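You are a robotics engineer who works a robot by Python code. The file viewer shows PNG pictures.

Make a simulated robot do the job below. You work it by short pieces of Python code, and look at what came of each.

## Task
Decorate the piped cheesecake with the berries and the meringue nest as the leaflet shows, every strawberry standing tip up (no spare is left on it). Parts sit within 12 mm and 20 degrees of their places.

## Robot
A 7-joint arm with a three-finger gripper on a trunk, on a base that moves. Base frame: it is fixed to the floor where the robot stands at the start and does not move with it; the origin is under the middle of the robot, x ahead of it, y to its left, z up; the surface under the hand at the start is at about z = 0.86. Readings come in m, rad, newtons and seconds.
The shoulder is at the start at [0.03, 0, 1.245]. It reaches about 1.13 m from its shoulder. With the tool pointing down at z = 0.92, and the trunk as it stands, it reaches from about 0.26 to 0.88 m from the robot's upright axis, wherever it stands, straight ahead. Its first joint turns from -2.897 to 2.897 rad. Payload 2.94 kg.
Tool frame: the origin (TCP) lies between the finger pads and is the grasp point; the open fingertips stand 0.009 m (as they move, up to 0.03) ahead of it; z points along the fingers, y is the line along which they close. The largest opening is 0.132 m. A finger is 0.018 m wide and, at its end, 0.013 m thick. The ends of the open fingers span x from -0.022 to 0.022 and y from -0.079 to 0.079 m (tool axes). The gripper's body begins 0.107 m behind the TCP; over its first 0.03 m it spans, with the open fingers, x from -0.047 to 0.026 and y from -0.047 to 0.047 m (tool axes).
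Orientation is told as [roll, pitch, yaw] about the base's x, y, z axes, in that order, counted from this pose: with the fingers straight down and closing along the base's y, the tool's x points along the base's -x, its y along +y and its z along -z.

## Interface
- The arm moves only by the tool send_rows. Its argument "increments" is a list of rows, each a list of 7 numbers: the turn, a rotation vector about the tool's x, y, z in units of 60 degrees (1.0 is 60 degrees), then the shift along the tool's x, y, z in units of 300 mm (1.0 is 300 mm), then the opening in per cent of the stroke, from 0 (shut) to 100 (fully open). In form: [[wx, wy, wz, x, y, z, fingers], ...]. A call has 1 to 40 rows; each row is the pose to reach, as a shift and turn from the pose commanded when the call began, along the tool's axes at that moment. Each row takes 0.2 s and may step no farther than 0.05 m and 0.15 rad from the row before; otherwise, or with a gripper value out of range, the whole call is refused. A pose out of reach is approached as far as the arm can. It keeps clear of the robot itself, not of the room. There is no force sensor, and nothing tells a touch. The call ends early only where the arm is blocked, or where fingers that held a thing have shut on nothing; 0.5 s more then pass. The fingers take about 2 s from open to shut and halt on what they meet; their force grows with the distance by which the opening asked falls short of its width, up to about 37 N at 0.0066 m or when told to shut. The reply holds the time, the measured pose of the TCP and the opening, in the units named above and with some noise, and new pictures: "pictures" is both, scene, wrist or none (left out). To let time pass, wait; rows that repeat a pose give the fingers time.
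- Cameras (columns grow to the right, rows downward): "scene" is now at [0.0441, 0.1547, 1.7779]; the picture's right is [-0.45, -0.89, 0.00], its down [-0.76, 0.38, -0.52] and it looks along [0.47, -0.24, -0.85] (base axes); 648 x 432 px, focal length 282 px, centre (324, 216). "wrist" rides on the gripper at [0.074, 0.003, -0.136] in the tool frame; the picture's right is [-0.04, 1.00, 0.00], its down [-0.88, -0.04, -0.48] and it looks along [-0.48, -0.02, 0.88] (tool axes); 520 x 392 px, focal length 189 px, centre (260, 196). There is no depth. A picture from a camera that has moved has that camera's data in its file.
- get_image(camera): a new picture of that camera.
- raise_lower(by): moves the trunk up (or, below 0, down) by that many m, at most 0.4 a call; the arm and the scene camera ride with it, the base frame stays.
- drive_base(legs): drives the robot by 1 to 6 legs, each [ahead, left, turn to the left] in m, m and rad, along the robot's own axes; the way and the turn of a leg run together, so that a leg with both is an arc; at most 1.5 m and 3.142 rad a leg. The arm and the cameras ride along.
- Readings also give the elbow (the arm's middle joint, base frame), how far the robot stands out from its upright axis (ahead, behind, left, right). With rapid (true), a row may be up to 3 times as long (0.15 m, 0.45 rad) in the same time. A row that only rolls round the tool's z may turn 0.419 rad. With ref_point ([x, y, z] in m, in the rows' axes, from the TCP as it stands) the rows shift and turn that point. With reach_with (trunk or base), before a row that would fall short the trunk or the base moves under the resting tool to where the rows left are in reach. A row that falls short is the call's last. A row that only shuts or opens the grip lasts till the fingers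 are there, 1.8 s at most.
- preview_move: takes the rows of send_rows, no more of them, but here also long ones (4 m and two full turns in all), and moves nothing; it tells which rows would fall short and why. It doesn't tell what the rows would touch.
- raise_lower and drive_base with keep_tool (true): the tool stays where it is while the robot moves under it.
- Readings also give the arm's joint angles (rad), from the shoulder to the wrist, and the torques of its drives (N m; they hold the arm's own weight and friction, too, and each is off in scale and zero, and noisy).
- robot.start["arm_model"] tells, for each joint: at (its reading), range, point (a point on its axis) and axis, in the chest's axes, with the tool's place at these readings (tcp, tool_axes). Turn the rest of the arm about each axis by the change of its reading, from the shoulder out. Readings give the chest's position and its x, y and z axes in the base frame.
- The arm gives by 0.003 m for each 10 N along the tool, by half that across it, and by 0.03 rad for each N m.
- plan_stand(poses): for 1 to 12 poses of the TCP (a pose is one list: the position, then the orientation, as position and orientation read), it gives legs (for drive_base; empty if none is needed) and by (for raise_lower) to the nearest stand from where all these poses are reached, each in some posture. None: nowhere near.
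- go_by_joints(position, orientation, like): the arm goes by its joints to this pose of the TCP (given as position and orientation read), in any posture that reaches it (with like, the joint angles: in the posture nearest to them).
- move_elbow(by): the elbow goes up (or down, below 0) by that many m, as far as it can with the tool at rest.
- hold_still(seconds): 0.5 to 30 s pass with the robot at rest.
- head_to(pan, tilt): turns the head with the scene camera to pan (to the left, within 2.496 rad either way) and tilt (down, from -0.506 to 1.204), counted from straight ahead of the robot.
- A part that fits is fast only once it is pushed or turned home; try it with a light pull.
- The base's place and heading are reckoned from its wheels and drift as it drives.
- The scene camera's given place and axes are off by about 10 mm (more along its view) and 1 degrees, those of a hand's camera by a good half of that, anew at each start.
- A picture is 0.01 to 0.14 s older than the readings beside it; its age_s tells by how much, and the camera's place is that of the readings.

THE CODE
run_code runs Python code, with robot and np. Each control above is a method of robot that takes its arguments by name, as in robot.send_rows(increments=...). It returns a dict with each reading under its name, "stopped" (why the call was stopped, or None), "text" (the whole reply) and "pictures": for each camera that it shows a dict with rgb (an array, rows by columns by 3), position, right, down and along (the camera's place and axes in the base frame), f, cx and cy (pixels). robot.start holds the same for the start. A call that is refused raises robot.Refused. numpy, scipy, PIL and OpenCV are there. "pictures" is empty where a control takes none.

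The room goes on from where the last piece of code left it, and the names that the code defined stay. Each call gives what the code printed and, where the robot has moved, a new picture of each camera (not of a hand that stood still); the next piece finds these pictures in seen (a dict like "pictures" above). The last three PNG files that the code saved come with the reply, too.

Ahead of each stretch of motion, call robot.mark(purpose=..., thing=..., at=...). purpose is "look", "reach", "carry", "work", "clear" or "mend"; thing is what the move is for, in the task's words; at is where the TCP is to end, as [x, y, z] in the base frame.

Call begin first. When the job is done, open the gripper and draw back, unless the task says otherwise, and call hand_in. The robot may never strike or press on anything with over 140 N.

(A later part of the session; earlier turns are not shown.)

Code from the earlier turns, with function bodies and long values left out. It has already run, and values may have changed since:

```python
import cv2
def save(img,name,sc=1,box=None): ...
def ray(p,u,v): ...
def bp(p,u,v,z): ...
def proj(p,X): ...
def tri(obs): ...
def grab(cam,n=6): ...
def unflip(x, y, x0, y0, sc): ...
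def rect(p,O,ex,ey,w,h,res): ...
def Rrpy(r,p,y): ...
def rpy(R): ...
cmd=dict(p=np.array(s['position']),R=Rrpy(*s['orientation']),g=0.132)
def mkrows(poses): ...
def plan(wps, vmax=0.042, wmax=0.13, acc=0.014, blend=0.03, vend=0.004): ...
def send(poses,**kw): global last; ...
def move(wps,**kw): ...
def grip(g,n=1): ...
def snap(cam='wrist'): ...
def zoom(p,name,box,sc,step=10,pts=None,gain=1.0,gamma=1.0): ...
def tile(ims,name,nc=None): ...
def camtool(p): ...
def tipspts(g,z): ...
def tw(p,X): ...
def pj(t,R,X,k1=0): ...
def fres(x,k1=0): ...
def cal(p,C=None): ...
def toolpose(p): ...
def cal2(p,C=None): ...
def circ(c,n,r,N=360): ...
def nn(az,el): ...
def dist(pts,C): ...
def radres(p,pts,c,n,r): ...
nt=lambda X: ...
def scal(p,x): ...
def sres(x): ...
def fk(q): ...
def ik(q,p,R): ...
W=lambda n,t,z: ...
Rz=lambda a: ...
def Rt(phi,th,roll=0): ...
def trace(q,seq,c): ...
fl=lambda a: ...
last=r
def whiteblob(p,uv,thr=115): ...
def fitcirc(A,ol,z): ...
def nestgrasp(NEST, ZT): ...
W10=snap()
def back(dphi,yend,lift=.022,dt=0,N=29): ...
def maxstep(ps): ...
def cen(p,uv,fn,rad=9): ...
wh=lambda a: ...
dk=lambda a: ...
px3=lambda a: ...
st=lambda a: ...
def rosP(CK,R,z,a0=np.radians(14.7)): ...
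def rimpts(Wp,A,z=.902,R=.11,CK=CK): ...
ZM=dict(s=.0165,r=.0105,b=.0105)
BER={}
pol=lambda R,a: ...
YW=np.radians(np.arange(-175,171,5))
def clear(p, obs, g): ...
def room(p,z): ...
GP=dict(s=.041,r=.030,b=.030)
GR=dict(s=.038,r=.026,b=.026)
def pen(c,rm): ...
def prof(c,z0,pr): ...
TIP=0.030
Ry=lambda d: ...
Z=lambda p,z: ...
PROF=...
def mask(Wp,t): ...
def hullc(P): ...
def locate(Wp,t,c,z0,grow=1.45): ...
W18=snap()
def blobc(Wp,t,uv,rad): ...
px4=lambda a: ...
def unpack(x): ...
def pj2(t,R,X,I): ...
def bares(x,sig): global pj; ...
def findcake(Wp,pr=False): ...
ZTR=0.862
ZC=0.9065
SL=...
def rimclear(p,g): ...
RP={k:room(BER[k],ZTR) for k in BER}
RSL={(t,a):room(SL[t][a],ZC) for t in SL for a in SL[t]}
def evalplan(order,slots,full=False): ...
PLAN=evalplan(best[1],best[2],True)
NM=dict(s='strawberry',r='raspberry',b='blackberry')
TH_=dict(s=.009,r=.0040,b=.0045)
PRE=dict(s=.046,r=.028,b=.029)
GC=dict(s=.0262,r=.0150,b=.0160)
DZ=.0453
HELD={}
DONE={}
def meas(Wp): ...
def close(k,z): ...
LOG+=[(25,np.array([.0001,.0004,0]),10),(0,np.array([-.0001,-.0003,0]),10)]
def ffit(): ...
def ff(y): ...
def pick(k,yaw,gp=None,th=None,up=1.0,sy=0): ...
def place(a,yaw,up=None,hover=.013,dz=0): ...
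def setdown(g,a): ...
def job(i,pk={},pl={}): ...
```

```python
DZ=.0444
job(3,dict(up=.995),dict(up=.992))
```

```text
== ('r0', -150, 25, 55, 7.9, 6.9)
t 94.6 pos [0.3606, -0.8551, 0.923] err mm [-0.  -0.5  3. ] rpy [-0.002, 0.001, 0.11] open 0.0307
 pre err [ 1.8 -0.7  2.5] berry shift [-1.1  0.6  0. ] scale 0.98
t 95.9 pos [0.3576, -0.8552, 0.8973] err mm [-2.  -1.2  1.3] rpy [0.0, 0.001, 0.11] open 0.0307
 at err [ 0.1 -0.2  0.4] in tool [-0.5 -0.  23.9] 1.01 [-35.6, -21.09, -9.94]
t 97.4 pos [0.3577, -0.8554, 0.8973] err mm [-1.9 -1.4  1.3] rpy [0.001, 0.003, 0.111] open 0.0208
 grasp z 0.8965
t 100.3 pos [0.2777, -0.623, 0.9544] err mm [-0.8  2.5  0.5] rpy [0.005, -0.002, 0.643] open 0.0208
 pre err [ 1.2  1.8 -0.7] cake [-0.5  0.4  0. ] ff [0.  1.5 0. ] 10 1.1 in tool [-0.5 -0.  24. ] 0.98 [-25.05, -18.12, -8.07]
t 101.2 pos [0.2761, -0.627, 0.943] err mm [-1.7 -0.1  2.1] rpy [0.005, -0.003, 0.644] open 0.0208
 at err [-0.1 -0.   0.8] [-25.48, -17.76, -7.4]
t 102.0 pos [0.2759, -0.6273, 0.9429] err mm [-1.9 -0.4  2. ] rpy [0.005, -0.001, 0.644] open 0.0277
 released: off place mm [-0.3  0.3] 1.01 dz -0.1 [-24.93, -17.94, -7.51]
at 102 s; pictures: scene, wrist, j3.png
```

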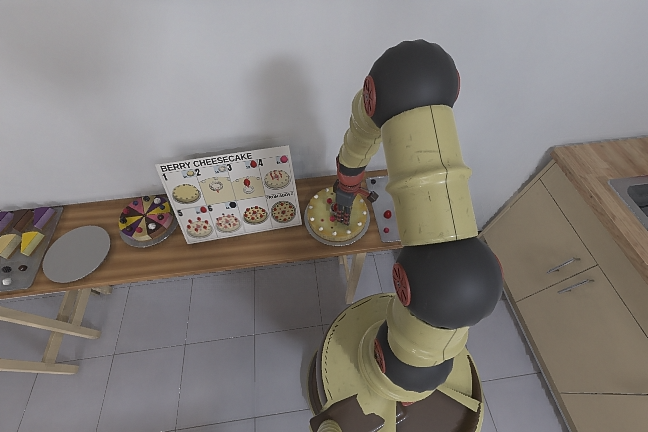

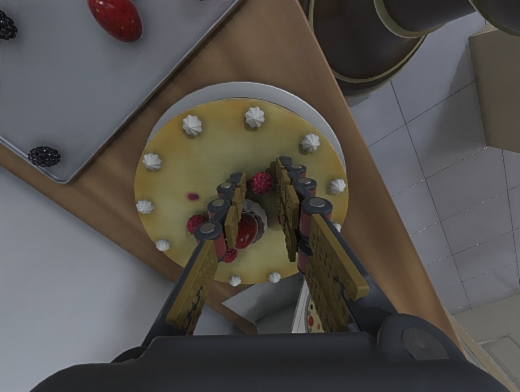

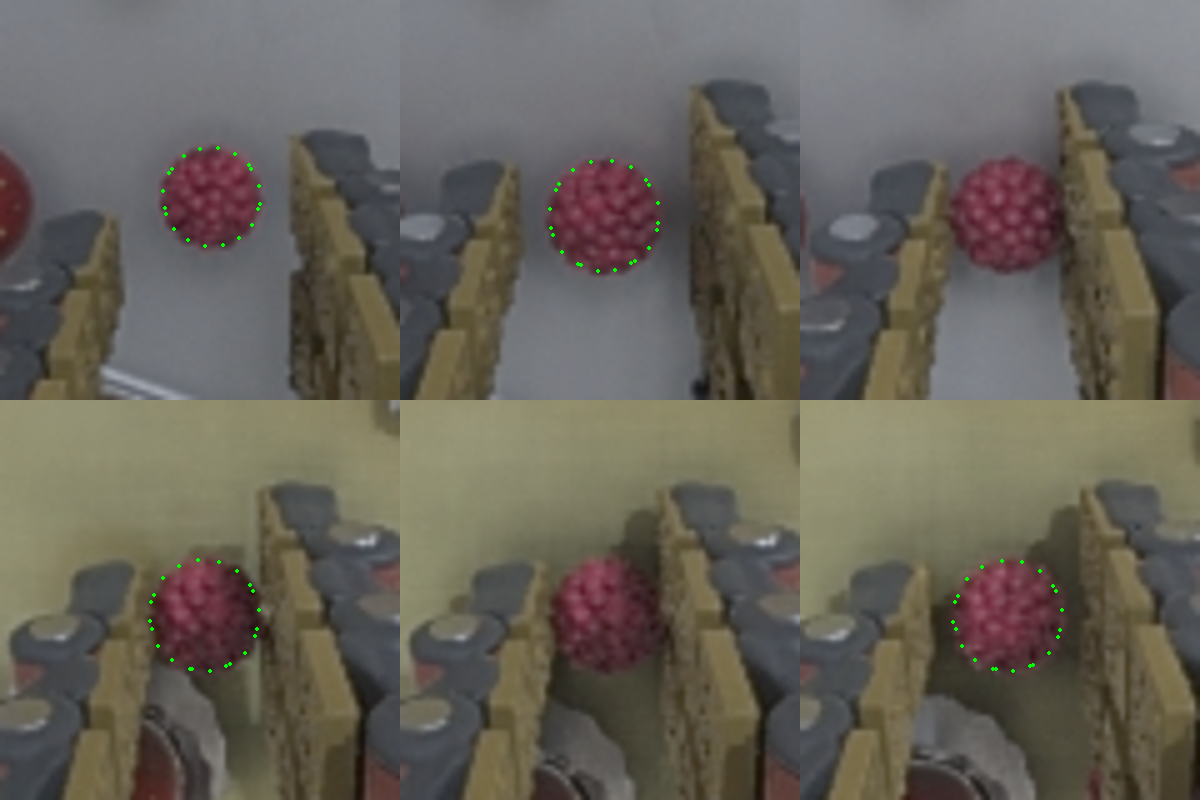

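```python
job(4,dict(up=.985),dict(up=1.004))
job(5,dict(up=1.004),dict(up=.985))
```

```text
== ('r3', 90, 60, 65, 12.8, 6.6)
t 105.1 pos [0.2531, -0.8965, 0.9207] err mm [-3.3 -1.2  0.7] rpy [0.004, 0.001, 0.728] open 0.0303
 pre err [-1.8 -0.5 -0.3] berry shift [-1.8  1.9  0. ] scale 0.94
t 106.1 pos [0.2521, -0.8944, 0.8976] err mm [-2.5 -1.   1.6] rpy [0.004, 0.001, 0.728] open 0.0303
 at err [-0.4 -1.   0.8] in tool [-1.2 -1.4 24.3] 0.97 [-31.79, -19.57, -9.04]
t 107.6 pos [0.2524, -0.8943, 0.8977] err mm [-2.2 -0.9  1.7] rpy [0.0, -0.001, 0.729] open 0.0208
 grasp z 0.897
t 111.4 pos [0.3373, -0.5716, 0.9574] err mm [-1.9  0.2  3. ] rpy [-0.001, -0.002, 0.813] open 0.0206
 pre err [1.5 2.7 3.2] cake [0.9 2.1 0. ] ff [-0.3  1.3  0. ] 7 0.3 in tool [-1.2  0.1 24.5] 0.95 [-27.11, -19.15, -8.89]
t 112.5 pos [0.3364, -0.5729, 0.9426] err mm [-3.4 -1.2  1.2] rpy [-0.001, -0.002, 0.813] open 0.0206
 at err [-1.3  0.3  0. ] [-27.97, -19.19, -8.56]
t 113.3 pos [0.3386, -0.5719, 0.9419] err mm [-1.2 -0.2  0.5] rpy [-0.001, -0.001, 0.813] open 0.0267
 released: off place mm [-0.2 -0.6] 0.97 dz -0.7 [-27.39, -18.84, -8.46]
== ('r5', -90, 100, 115, 7.5, 6.9)
t 117.0 pos [0.1828, -0.7492, 0.9213] err mm [-1.2 -1.3  1.3] rpy [0.0, -0.001, 1.425] open 0.0309
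 pre err [ 0.4  1.1 -0. ] berry shift [1.  3.7 0. ] scale 0.97
t 118.1 pos [0.1829, -0.7477, 0.8985] err mm [-2.1 -3.4  2.5] rpy [0.0, -0.002, 1.425] open 0.0309
 at err [-1.4 -1.3  0.6] in tool [ 1.  -0.4 24.1] 0.98 [-24.69, -17.03, -5.75]
t 119.7 pos [0.1832, -0.7473, 0.898] err mm [-1.8 -3.   2. ] rpy [0.002, -0.002, 1.425] open 0.0207
 grasp z 0.8968
t 122.1 pos [0.3059, -0.662, 0.9554] err mm [-2.5 -3.1  1.2] rpy [0.002, -0.003, 1.684] open 0.0207
 pre err [-1.8 -1.5 -0.4] cake [-2.5  2.6  0. ] ff [-1.1  3.4  0. ] 10 0.7 in tool [ 0.6  0.2 24.3] 0.99 [-26.59, -18.82, -8.53]
t 123.1 pos [0.3071, -0.6596, 0.9401] err mm [ 0.1 -0.3 -1.1] rpy [0.001, -0.003, 1.684] open 0.0207
 at err [-0.2  1.3 -1.4] [-28.06, -18.73, -8.17]
t 123.9 pos [0.3066, -0.66, 0.9398] err mm [-0.4 -0.7 -1.4] rpy [0.002, -0.005, 1.684] open 0.0272
 released: off place mm [-1.6  0.4] 1.03 dz -0.3 [-26.72, -19.03, -8.36]
at 124 s; pictures: scene, wrist, j4.png, j5.png
```

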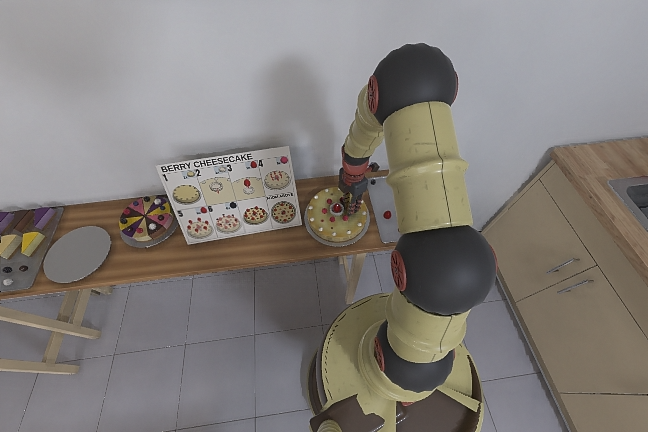

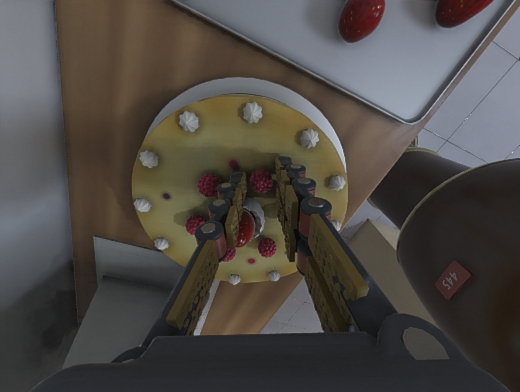

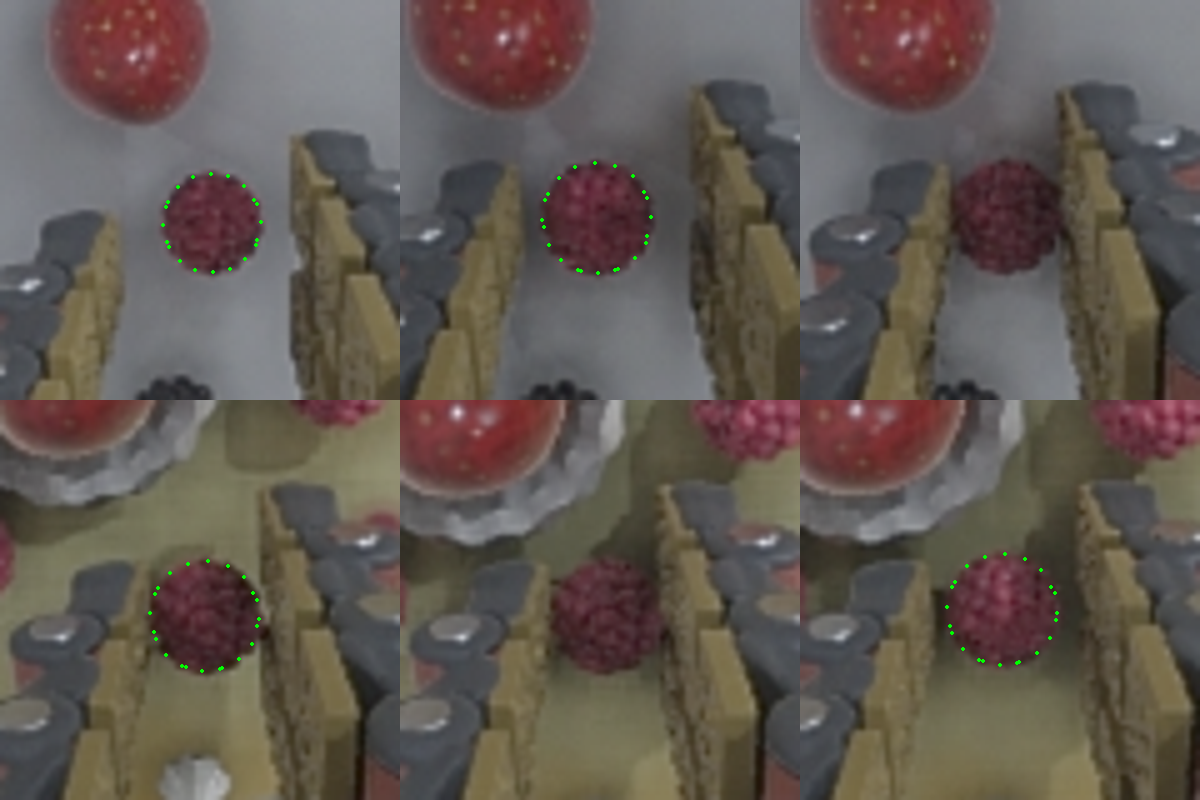

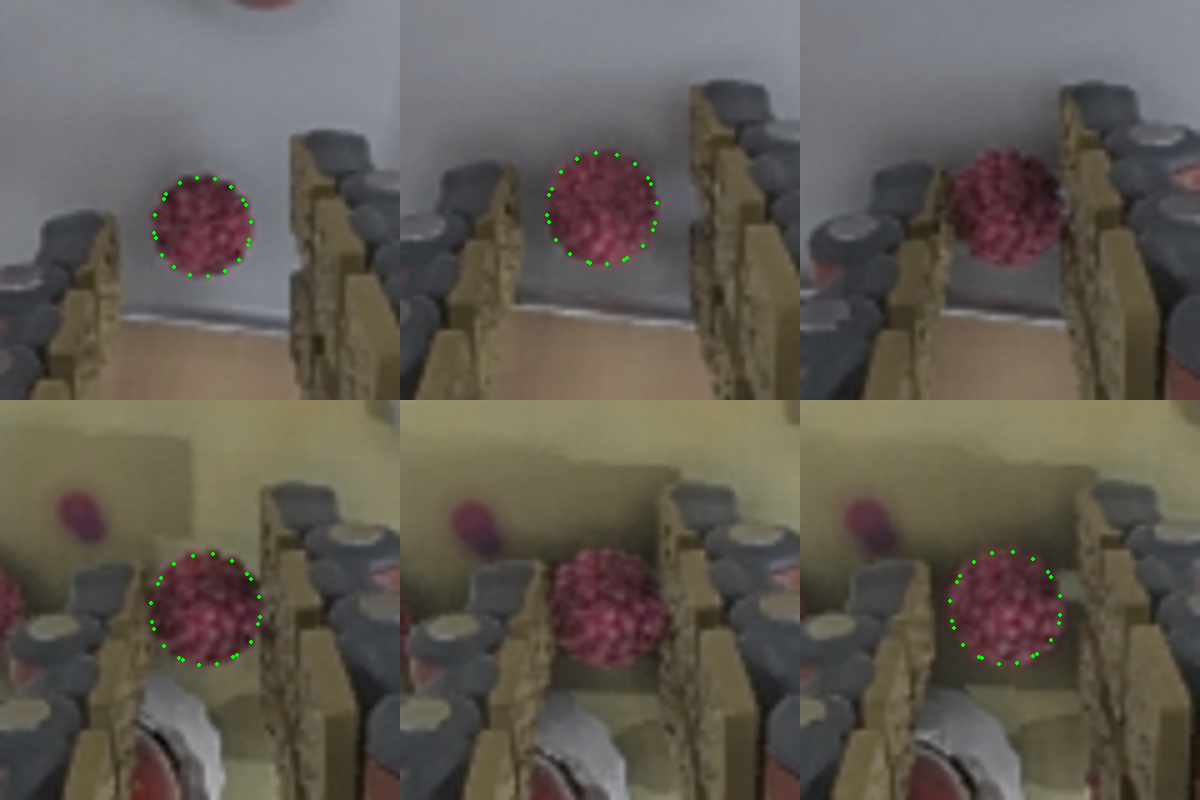

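```python
for q in PLAN[6:]:
    print(q,round(RP[q[0]][np.abs(np.degrees(YW)-q[2]).argmin()],3),round(RSL[q[0][0],q[1]][np.abs(np.degrees(YW)-q[3]).argmin()],3))
GP['s']=.044;GC['s']=.0268
job(6,dict(up=.982),dict(up=1.012,hover=.022))
```

```text
('s3', 60, 115, 120, 15.0, 6.0) 0.118 0.014
('s5', 0, 90, 65, 20.5, 7.8) 0.237 0.037
('s6', -60, 35, 5, 22.9, 7.8) 0.221 0.096
('s0', -120, 0, -5, 26.3, 7.6) 0.014 0.17
('s1', 180, -5, -65, 23.5, 7.6) 0.017 0.135
('s4', 120, -90, -125, 35.2, 7.6) 0.171 0.054
('b3', 150, -120, -120, 12.4, 5.7) 0.149 0.089
('b4', -150, -75, -60, 7.7, 5.7) 0.172 0.163
('b0', -90, 0, 0, 1.9, 5.7) 0.009 0.144
('b5', -30, 30, 60, 40.4, 5.7) 0.183 0.046
('b1', 30, 70, 115, 6.6, 5.5) 0.048 0.016
('b2', 90, 140, 170, 54.0, 3.7) 0.051 0.022
== ('s3', 60, 115, 120, 15.0, 6.0)
t 126.7 pos [0.234, -0.9293, 0.9373] err mm [-1.5 -0.3 -0.7] rpy [0.001, -0.003, 1.684] open 0.0438
 pre err [-1.2  0.8 -0.7] berry shift [-0.7  1.4  0. ] scale 0.92
t 128.1 pos [0.2344, -0.9292, 0.9002] err mm [-0.5 -1.6 -0.8] rpy [0.001, -0.003, 1.684] open 0.0438
 at err [ 0.2  0.5 -0.9] in tool [ 0.4 -0.8 21.6] 0.9 [-33.46, -19.85, -8.94]
t 129.0 pos [0.2333, -0.9294, 0.901] err mm [-1.6 -1.8  0. ] rpy [0.002, -0.005, 1.684] open 0.0297
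 grasp z 0.8999
t 133.4 pos [0.3876, -0.5594, 0.9666] err mm [-0.5 -2.6  0.3] rpy [0.0, -0.004, 1.771] open 0.0297
 pre err [ 1.3 -0.1 -0.1] cake [-0.6  0.9  0. ] ff [-2.   3.1  0. ] 6 0.5 in tool [ 0.1  0.3 21.4] 0.92 [-30.37, -19.71, -9.29]
t 134.6 pos [0.3895, -0.5595, 0.9442] err mm [-0.  -0.7 -0.1] rpy [0.0, -0.004, 1.771] open 0.0297
 at err [-0.1  0.8 -0.6] [-30.6, -19.8, -9.01]
t 135.3 pos [0.3894, -0.5596, 0.9447] err mm [-0.1 -0.8  0.4] rpy [0.002, -0.004, 1.771] open 0.0381
 released: off place mm [ 0.7 -0.2] 0.88 dz 0.4 [-30.7, -19.74, -9.28]
at 135 s; pictures: scene, wrist, j6.png
```

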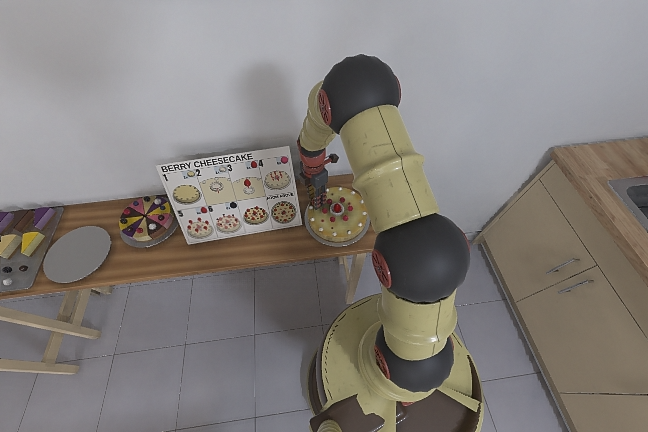

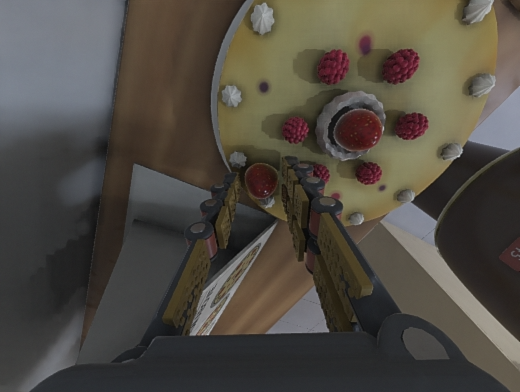

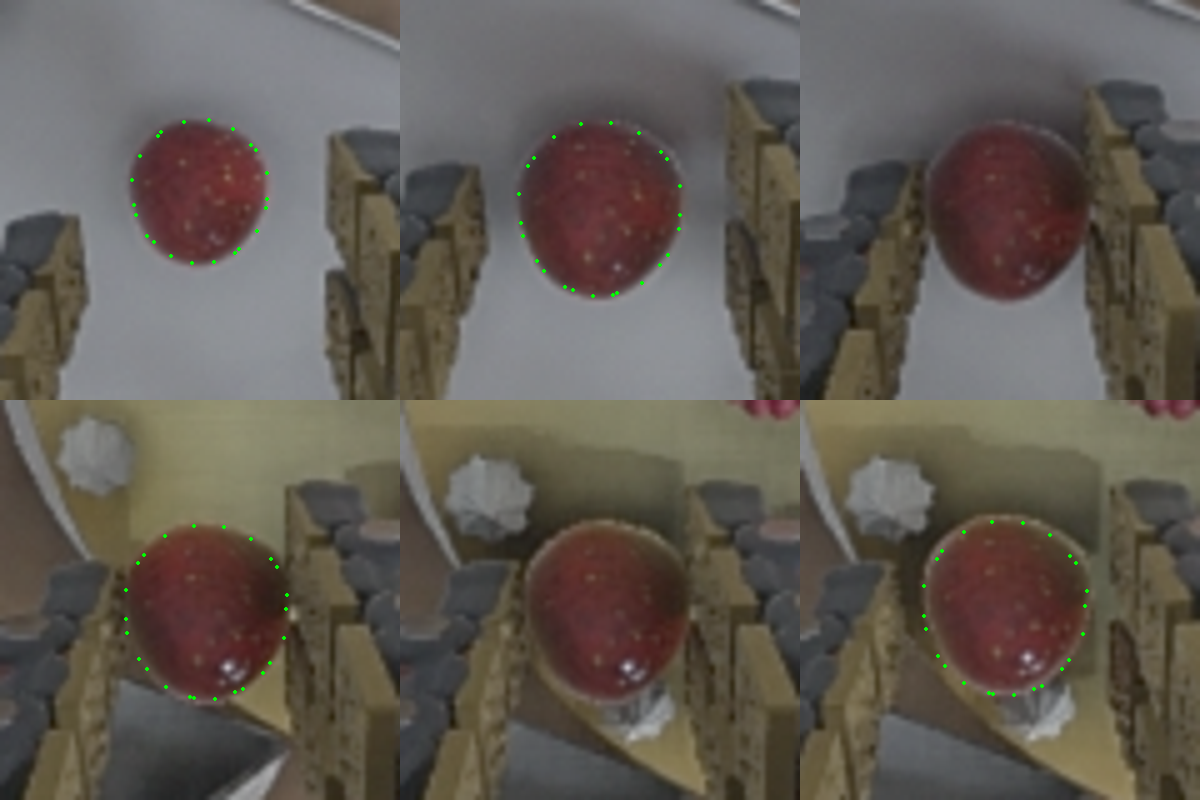

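```python
print('wall foot',nt(bp(cal2(W10),*px3((600,893)),0)),nt(bp(cal2(W10),*px3((850,985)),0)),'table back',nt(bp(cal2(W18),*px4((700,1000)),.861)))
job(7,dict(up=1.006),dict(up=1.008,hover=.022,dz=-.001))
job(8,dict(up=1.004),dict(up=.992,hover=.022,dz=-.0007))
```

```text
wall foot [0.7276 0.4915 0.    ] [0.7244 0.0296 0.    ] table back [ 0.701  -0.7281  0.861 ]
== ('s5', 0, 90, 65, 20.5, 7.8)
t 139.3 pos [0.162, -0.8063, 0.9381] err mm [-0.4 -1.1  0.1] rpy [0.003, -0.001, 1.252] open 0.0437
 pre err [ 0.1  0.8 -0.8] berry shift [0.4 4.5 0. ] scale 0.93
t 140.5 pos [0.1602, -0.8023, 0.9014] err mm [-2.6 -1.6  0.4] rpy [0.003, -0.002, 1.252] open 0.0437
 at err [-1.  -1.1  0.4] in tool [-1.  -1.7 22.9] 0.9 [-24.65, -17.3, -6.99]
t 142.3 pos [0.16, -0.8023, 0.9011] err mm [-2.8 -1.6  0.1] rpy [0.004, -0.002, 1.252] open 0.0295
 grasp z 0.901
t 146.2 pos [0.406, -0.648, 0.966] err mm [-1.3 -3.5 -0.4] rpy [0.003, 0.0, 0.812] open 0.0295
 pre err [-0.1 -3.1 -0.5] cake [-2.1  1.1  0. ] ff [-0.2  1.1  0. ] 7 0.6 in tool [-0.2 -0.5 22.5] 0.91 [-32.55, -20.74, -10.07]
t 147.5 pos [0.4051, -0.6451, 0.946] err mm [-0.2 -0.5  1.6] rpy [0.003, 0.0, 0.812] open 0.0295
 at err [1.3 0.  0.7] [-32.08, -20.38, -10.6]
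t 148.2 pos [0.4051, -0.6456, 0.9461] err mm [-0.2 -1.   1.7] rpy [0.004, 0.0, 0.812] open 0.0382
 released: off place mm [ 0.6 -1.4] 0.89 dz -0.2 [-31.95, -20.78, -10.12]
== ('s6', -60, 35, 5, 22.9, 7.8)
t 151.8 pos [0.1322, -0.8787, 0.9404] err mm [-1.4  0.4  2.4] rpy [0.0, 0.0, 0.291] open 0.0441
 pre err [ 0.7 -0.3  0.7] berry shift [-4.3  0.9  0. ] scale 0.93
t 153.8 pos [0.1276, -0.8788, 0.9051] err mm [-1.7 -0.6  4.1] rpy [0.0, 0.0, 0.291] open 0.0441
 at err [ 0.2 -1.3  2.5] in tool [-1.2  1.  25. ] 0.95 [-26.91, -18.09, -7.07]
t 154.9 pos [0.1273, -0.8783, 0.9046] err mm [-2.  -0.1  3.6] rpy [0.003, -0.001, 0.29] open 0.0296
 grasp z 0.9036
t 157.9 pos [0.3409, -0.7035, 0.9698] err mm [-0.2  0.8  0.5] rpy [0.001, 0.005, -0.234] open 0.0296
 pre err [2.2 0.6 0.1] cake [-0.2  1.3  0. ] ff [-0.8 -0.8  0. ] 8 0.5 in tool [-0.9 -0.1 25.1] 0.96 [-29.52, -19.83, -9.62]
t 159.0 pos [0.3363, -0.7019, 0.9474] err mm [-4.8  0.1  0.1] rpy [0.001, 0.005, -0.234] open 0.0296
 at err [-2.7 -1.  -0.6] [-30.62, -19.56, -9.23]
t 160.2 pos [0.3364, -0.7023, 0.9478] err mm [-4.7 -0.3  0.5] rpy [0.001, 0.005, -0.234] open 0.0376
 released: off place mm [-1.1 -0.3] 0.93 dz 0.4 [-29.32, -19.61, -9.32]
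at 160 s; pictures: scene, wrist, j7.png, j8.png
```

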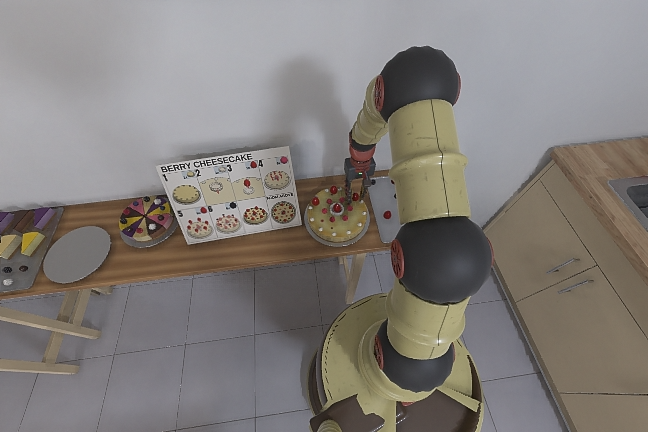

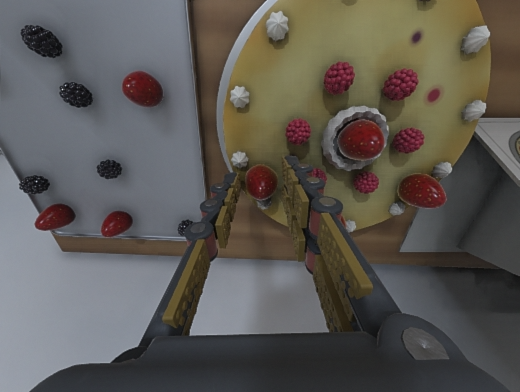

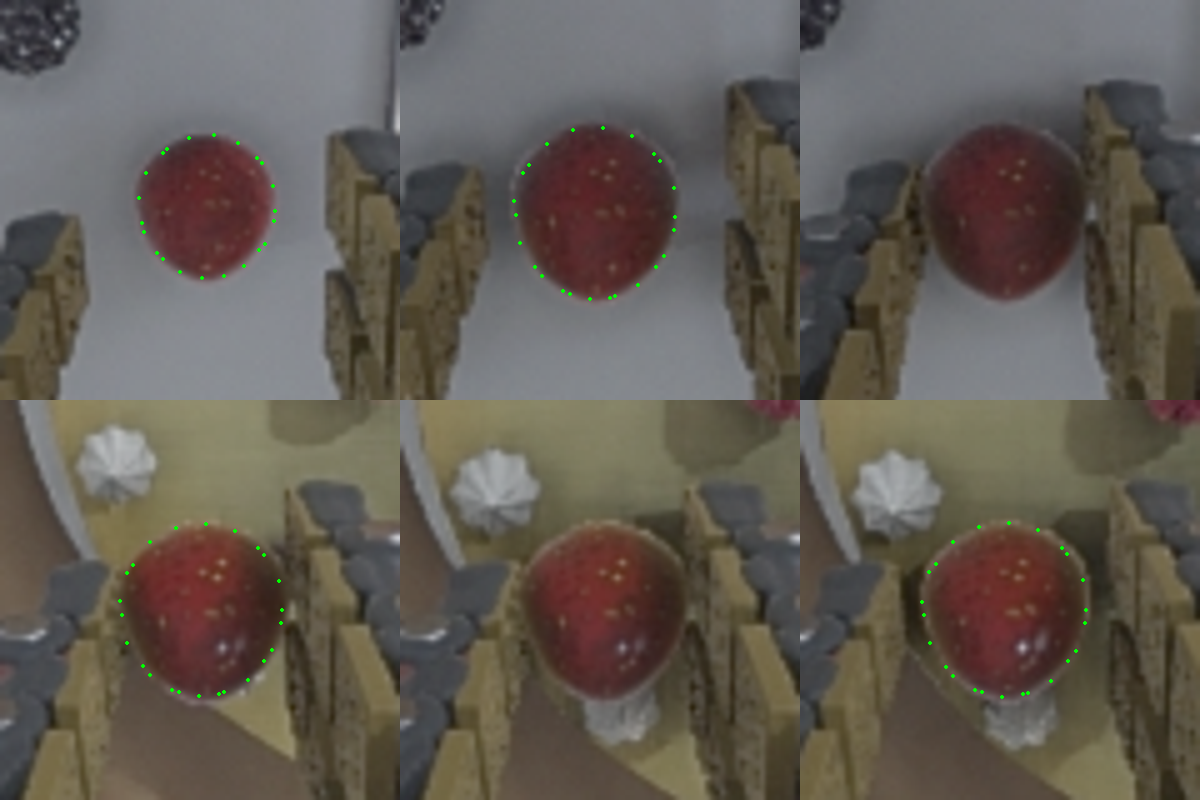

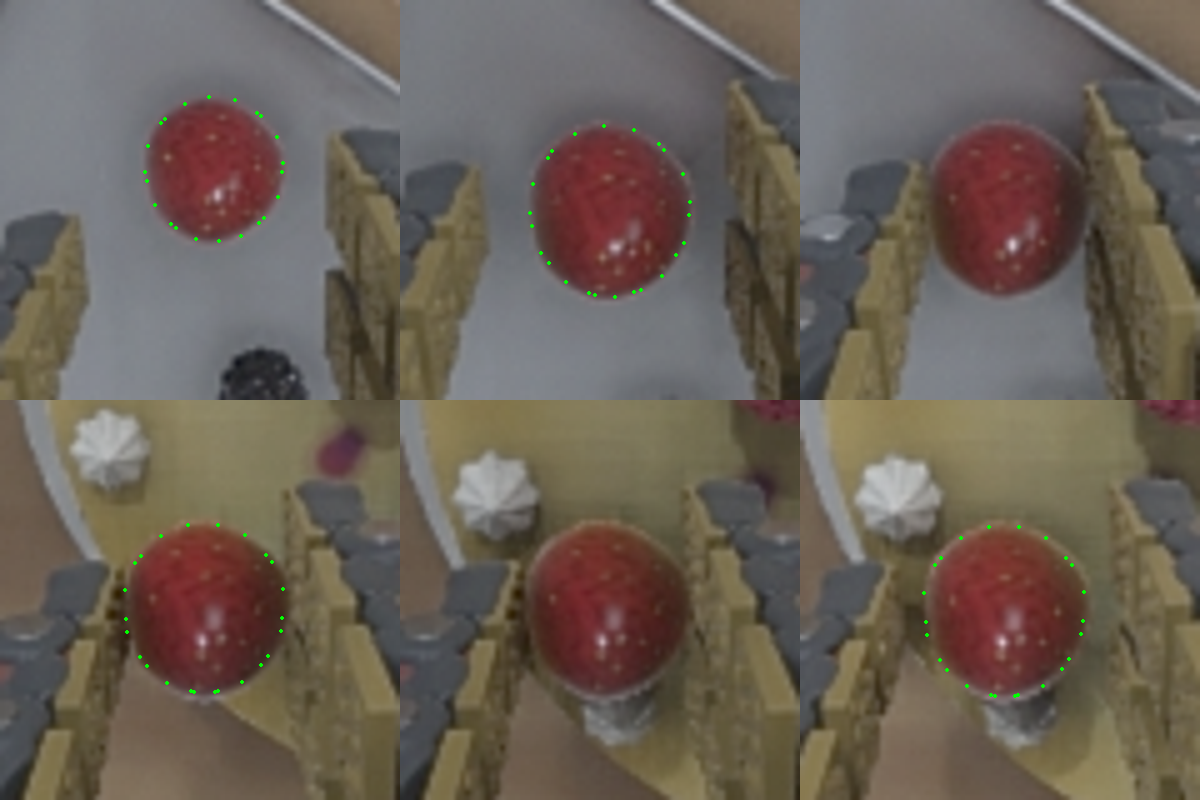

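```python
job(9,dict(up=1.005),dict(up=1.004,hover=.022,dz=-.0003))
job(10,dict(up=1.005),dict(up=1.014,hover=.022,dz=-.0003))
```

```text
== ('s0', -120, 0, -5, 26.3, 7.6)
t 163.0 pos [0.3618, -0.905, 0.9384] err mm [-3.3  1.5  0.4] rpy [0.002, 0.001, -0.316] open 0.0438
 pre err [-2.3  1.  -0.2] berry shift [-2.3  1.5  0. ] scale 0.93
t 164.4 pos [0.3599, -0.9052, 0.9034] err mm [-3.  -0.2  2.4] rpy [0.002, 0.0, -0.316] open 0.0438
 at err [-1.9 -1.8  1.4] in tool [-3.1  0.7 23.9] 0.94 [-37.51, -21.34, -10.36]
t 165.2 pos [0.36, -0.9049, 0.903] err mm [-2.9  0.1  2. ] rpy [0.002, 0.001, -0.316] open 0.0296
 grasp z 0.9022
t 168.4 pos [0.2548, -0.6737, 0.9685] err mm [-3.3  2.7  0.2] rpy [0.002, -0.001, -0.406] open 0.0296
 pre err [-1.3  2.3  0.1] cake [-0.5  0.8  0. ] ff [-0.9 -0.7  0. ] 8 0.4 in tool [-3.1 -0.1 23.7] 0.96 [-23.25, -18.22, -8.7]
t 169.5 pos [0.2567, -0.6754, 0.9473] err mm [ 0.2 -1.4  1. ] rpy [0.002, -0.001, -0.406] open 0.0296
 at err [ 0.3 -1.4 -0.1] [-24.81, -17.9, -7.83]
t 170.5 pos [0.2535, -0.6745, 0.9469] err mm [-3.  -0.5  0.6] rpy [0.002, 0.001, -0.406] open 0.0377
 released: off place mm [ 0.1 -1.2] 0.95 dz 0.2 [-24.71, -18.49, -7.38]
== ('s1', 180, -5, -65, 23.5, 7.6)
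t 173.7 pos [0.3328, -0.9775, 0.938] err mm [-1.8 -1.9 -0. ] rpy [0.004, 0.001, -0.406] open 0.0441
 pre err [-0.3 -3.2 -0.9] berry shift [-2.5  1.   0. ] scale 0.93
t 175.0 pos [0.3308, -0.9758, 0.9007] err mm [-1.3 -1.1 -0.3] rpy [0.004, 0.001, -0.406] open 0.0441
 at err [-0.4 -2.6 -0.9] in tool [-0.5  1.3 21.6] 0.93 [-38.96, -21.88, -11.54]
t 176.5 pos [0.3308, -0.9757, 0.9005] err mm [-1.3 -1.  -0.5] rpy [0.003, 0.005, -0.407] open 0.0297
 grasp z 0.9
t 181.0 pos [0.239, -0.5918, 0.9667] err mm [-0.2 -0.9  0.6] rpy [-0.001, 0.004, -1.452] open 0.0297
 pre err [-0.1 -1.6 -0.2] cake [-0.8 -0.8  0. ] ff [-2.4 -1.   0. ] 7 0.5 in tool [-0.3 -0.6 21.5] 0.93 [-20.77, -18.09, -8.42]
t 182.1 pos [0.24, -0.5908, 0.9444] err mm [-0.8 -0.3  0.3] rpy [-0.002, 0.004, -1.449] open 0.0297
 at err [-0.9 -2.4  0. ] [-22.35, -17.39, -7.56]
t 183.1 pos [0.2409, -0.5902, 0.9464] err mm [0.1 0.3 2.3] rpy [-0.002, 0.004, -1.449] open 0.0379
 released: off place mm [-0.3  0. ] 0.91 dz 1.1 [-22.14, -17.18, -6.98]
at 183 s; pictures: scene, wrist, j9.png, j10.png
```

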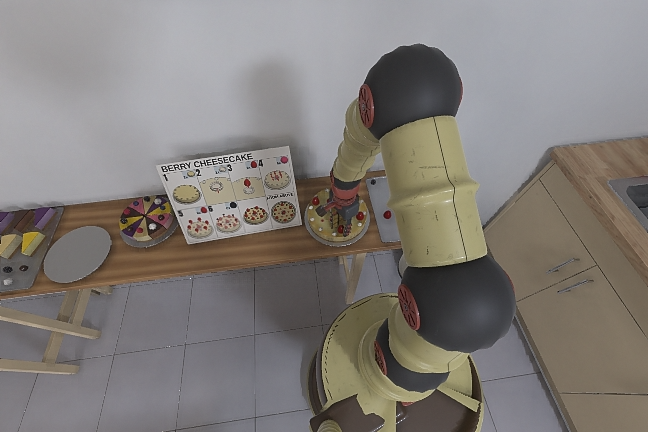

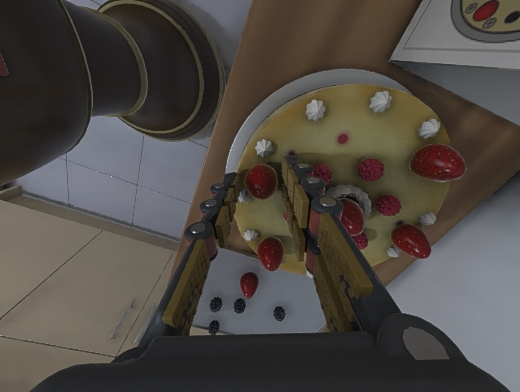

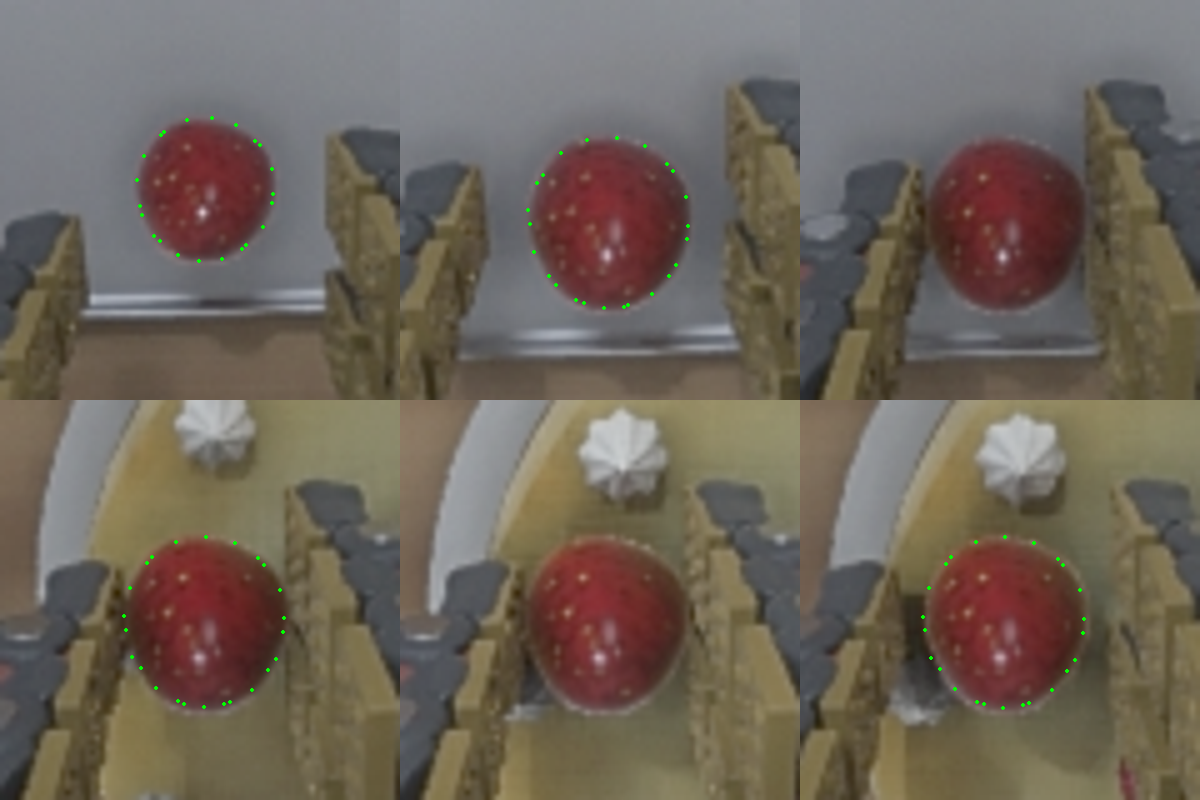

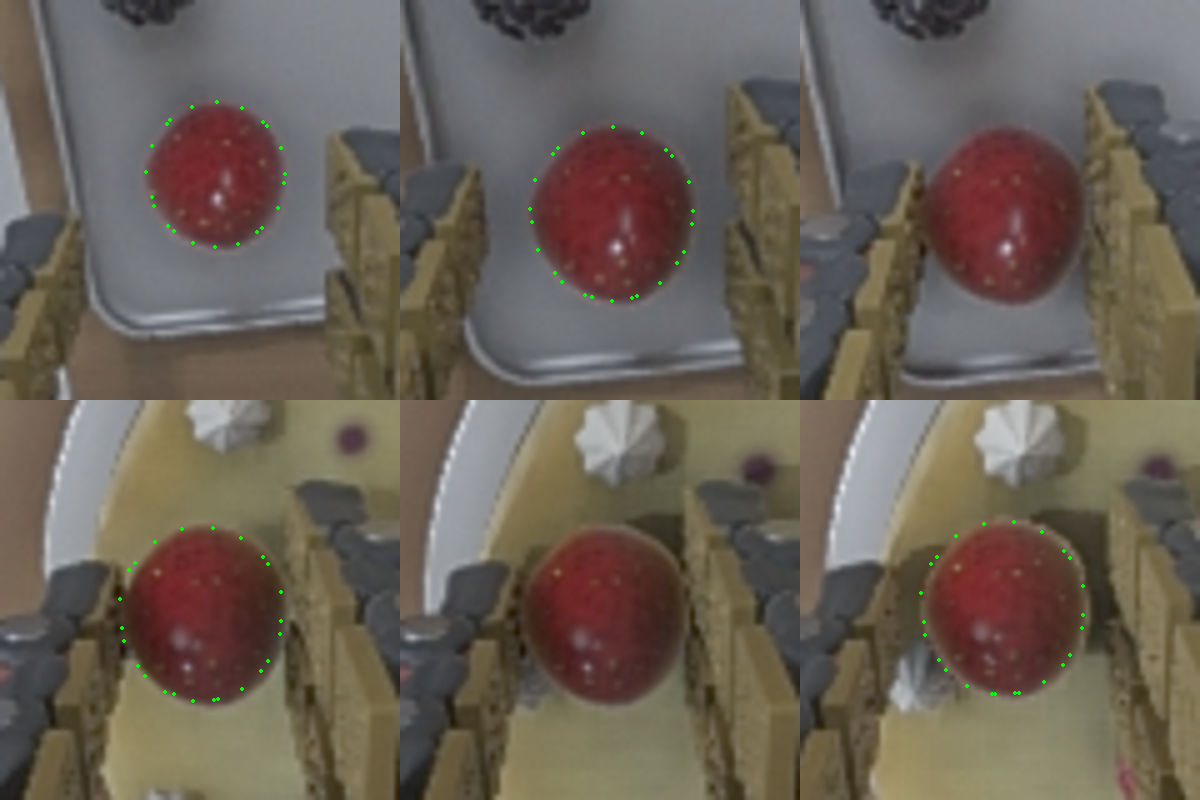

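```python
job(11,dict(up=1.008),dict(up=1.014,hover=.022,dz=-.0003))
save(HELD['Wr']['rgb'],'a.png',2.5)
```

```text
== ('s4', 120, -90, -125, 35.2, 7.6)
t 186.6 pos [0.2341, -0.789, 0.9406] err mm [-1.6  1.1  2.6] rpy [-0.002, 0.0, -1.89] open 0.0442
 pre err [-3.2 -2.2  2.3] berry shift [-1.3  0.7  0. ] scale 0.88
t 188.2 pos [0.2352, -0.7854, 0.9006] err mm [ 0.7  4.  -0.4] rpy [-0.002, 0.0, -1.89] open 0.0442
 at err [-1.7  2.2 -0.4] in tool [-2.1  1.5 22.1] 0.86 [-27.8, -18.56, -7.39]
t 189.7 pos [0.2351, -0.786, 0.9034] err mm [0.6 3.4 2.4] rpy [-0.003, 0.002, -1.89] open 0.0298
 grasp z 0.9017
t 193.5 pos [0.3048, -0.5325, 0.9674] err mm [ 0.7 -0.5 -0.4] rpy [0.0, -0.005, -2.501] open 0.0298
 pre err [-1.   0.9 -0.9] cake [-3.5 -1.2  0. ] ff [-3.1 -0.1  0. ] 4 0.5 in tool [-1.3 -1.  23.2] 0.88 [-24.43, -18.24, -8.87]
t 194.6 pos [0.3053, -0.5331, 0.9469] err mm [ 0.9 -0.4  1.1] rpy [0.0, -0.005, -2.503] open 0.0298
 at err [ 0.5  0.8 -0.4] [-26.28, -18.26, -8.0]
t 195.6 pos [0.305, -0.5329, 0.9465] err mm [ 0.6 -0.2  0.7] rpy [-0.003, 0.001, -2.505] open 0.0378
 released: off place mm [-0.8  1.5] 0.89 dz -0.5 [-25.18, -18.25, -8.23]
at 196 s; pictures: scene, wrist, j11.png, a.png
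```

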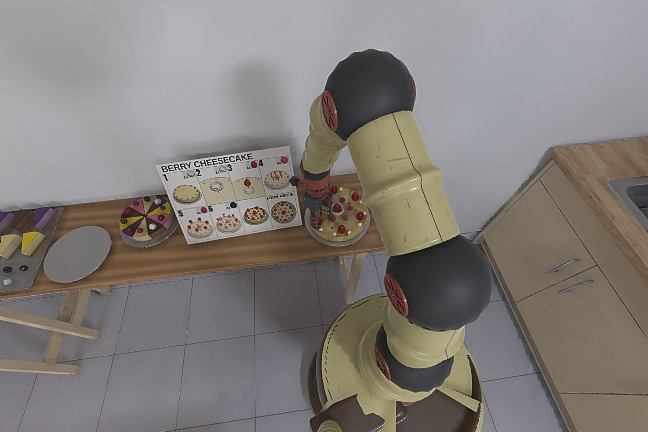

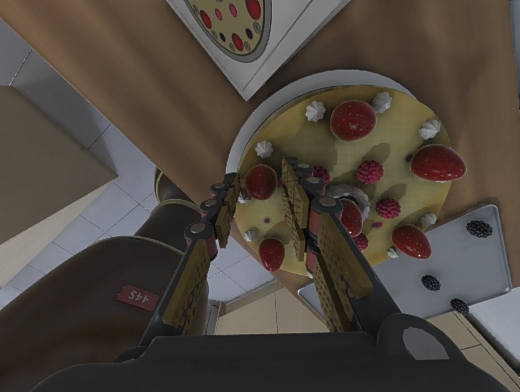

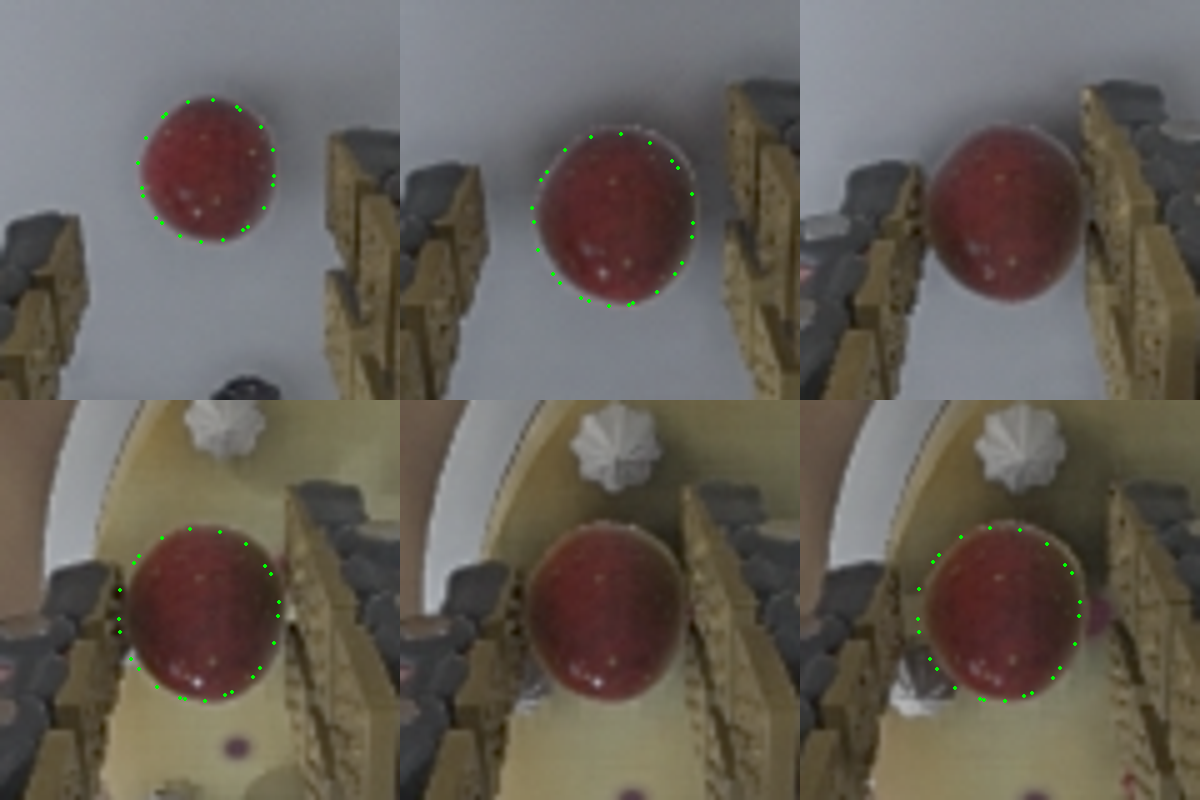

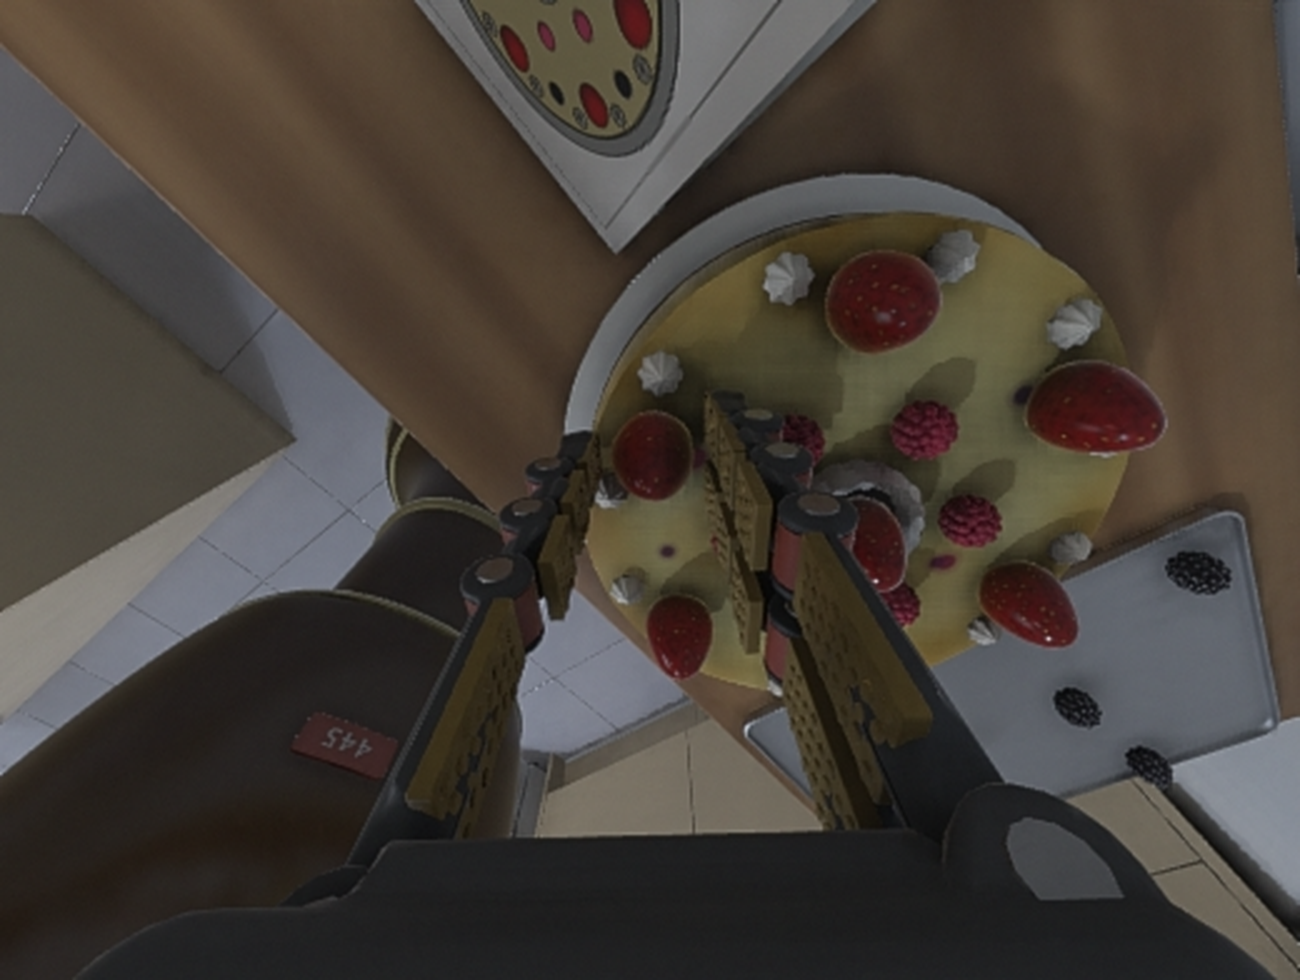

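```python
try:pick('b3',-120,up=1.01)
finally:tile(HELD['ims'],'a.png',3)
```

```text
t 199.6 pos [0.2231, -0.857, 0.9214] err mm [ 0.9 -1.3  0.4] rpy [-0.002, 0.004, -2.417] open 0.0318
 pre err [-1.9 -1.5  0.1] berry shift [-1.6  2.2  0. ] scale 1.03
t 200.8 pos [0.2232, -0.8521, 0.8965] err mm [2.6 1.4 0. ] rpy [-0.002, 0.004, -2.417] open 0.0318
 at err [-0.9  2.3 -0.4] in tool [ 1.1  1.  23.6] 1.22 [-29.34, -19.06, -8.32]
t 201.7 pos [0.2225, -0.8525, 0.8975] err mm [1.9 1.  1. ] rpy [-0.005, 0.004, -2.417] open 0.0219
 grasp z 0.8965
at 202 s; pictures: scene, wrist, a.png
```

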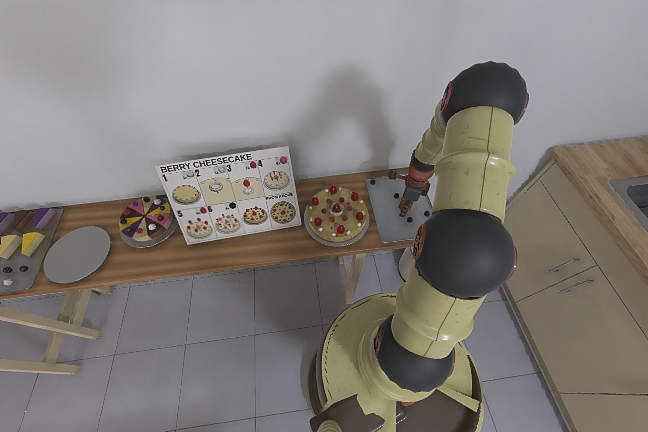

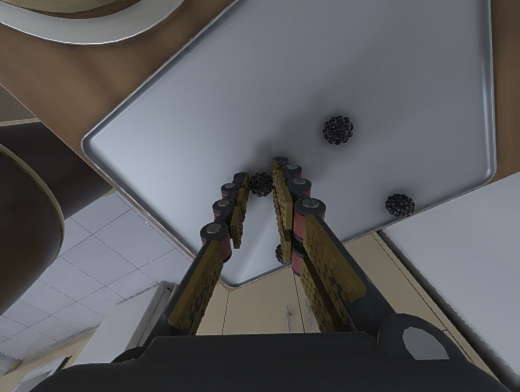

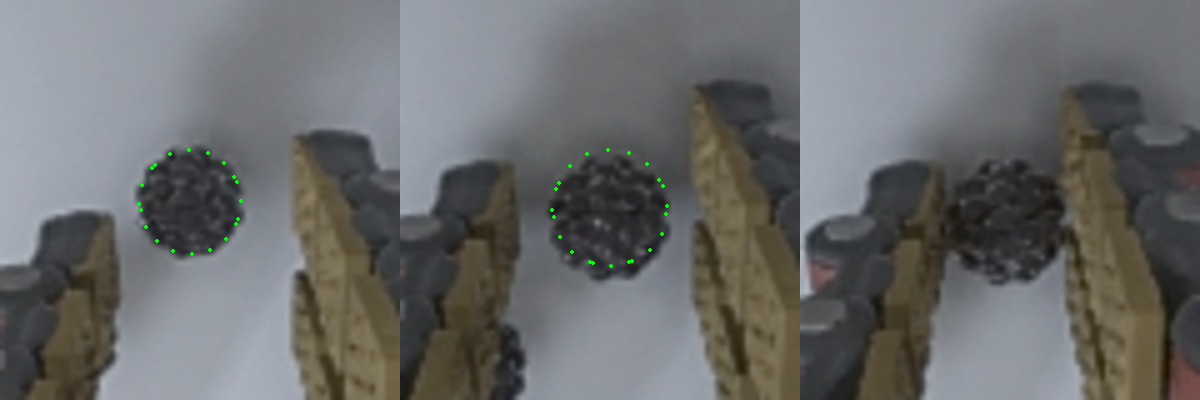

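```python
_mask=mask
def mask(Wp,t):
    if t!='b':return _mask(Wp,t)
    a=Wp['rgb'].astype(np.float32);b=cv2.GaussianBlur(a,(0,0),1.0);el=cv2.getStructuringElement(cv2.MORPH_ELLIPSE,(5,5))
    m=(cv2.GaussianBlur(a.mean(2),(0,0),.5)<40)&(b[...,0]-b[...,2]<13)
    return cv2.morphologyEx(cv2.morphologyEx(m.astype(np.uint8),cv2.MORPH_CLOSE,el),cv2.MORPH_OPEN,el)
PROF['b']=[(.0235/2*(1-np.cos(a)),.0105*np.sin(a)+1e-4) for a in np.linspace(0,np.pi,11)];ZM['b']=.0117
scs=[]
for q in('Wa','Wb','Wc'):
    tp,tR=meas(HELD[q]);c,sc,h=locate(HELD[q],'b',tp,ZTR,1.3);print((Z(c,ZTR+.0117)-tp)@tR,sc);scs.append(sc)
SL['b']={a:pol(.0897,a) for a in SL['b']};GR['b']=.0285;GC['b']=.019;GP['b']=.033
if min(scs)>.85 and max(scs)<1.12:
    try:place(150,-120,up=1.012,hover=.024,dz=-.0005)
    finally:tile(HELD['ims'],'a.png',3)
```

```text
[ 0.0025 -0.0026  0.0474] 0.9269877257643382
[0.     0.0009 0.0224] 0.9873380413558376
[-0.0007 -0.0019  0.0233] 1.1977464016858579
at 202 s; pictures: none, as the robot has not moved
```

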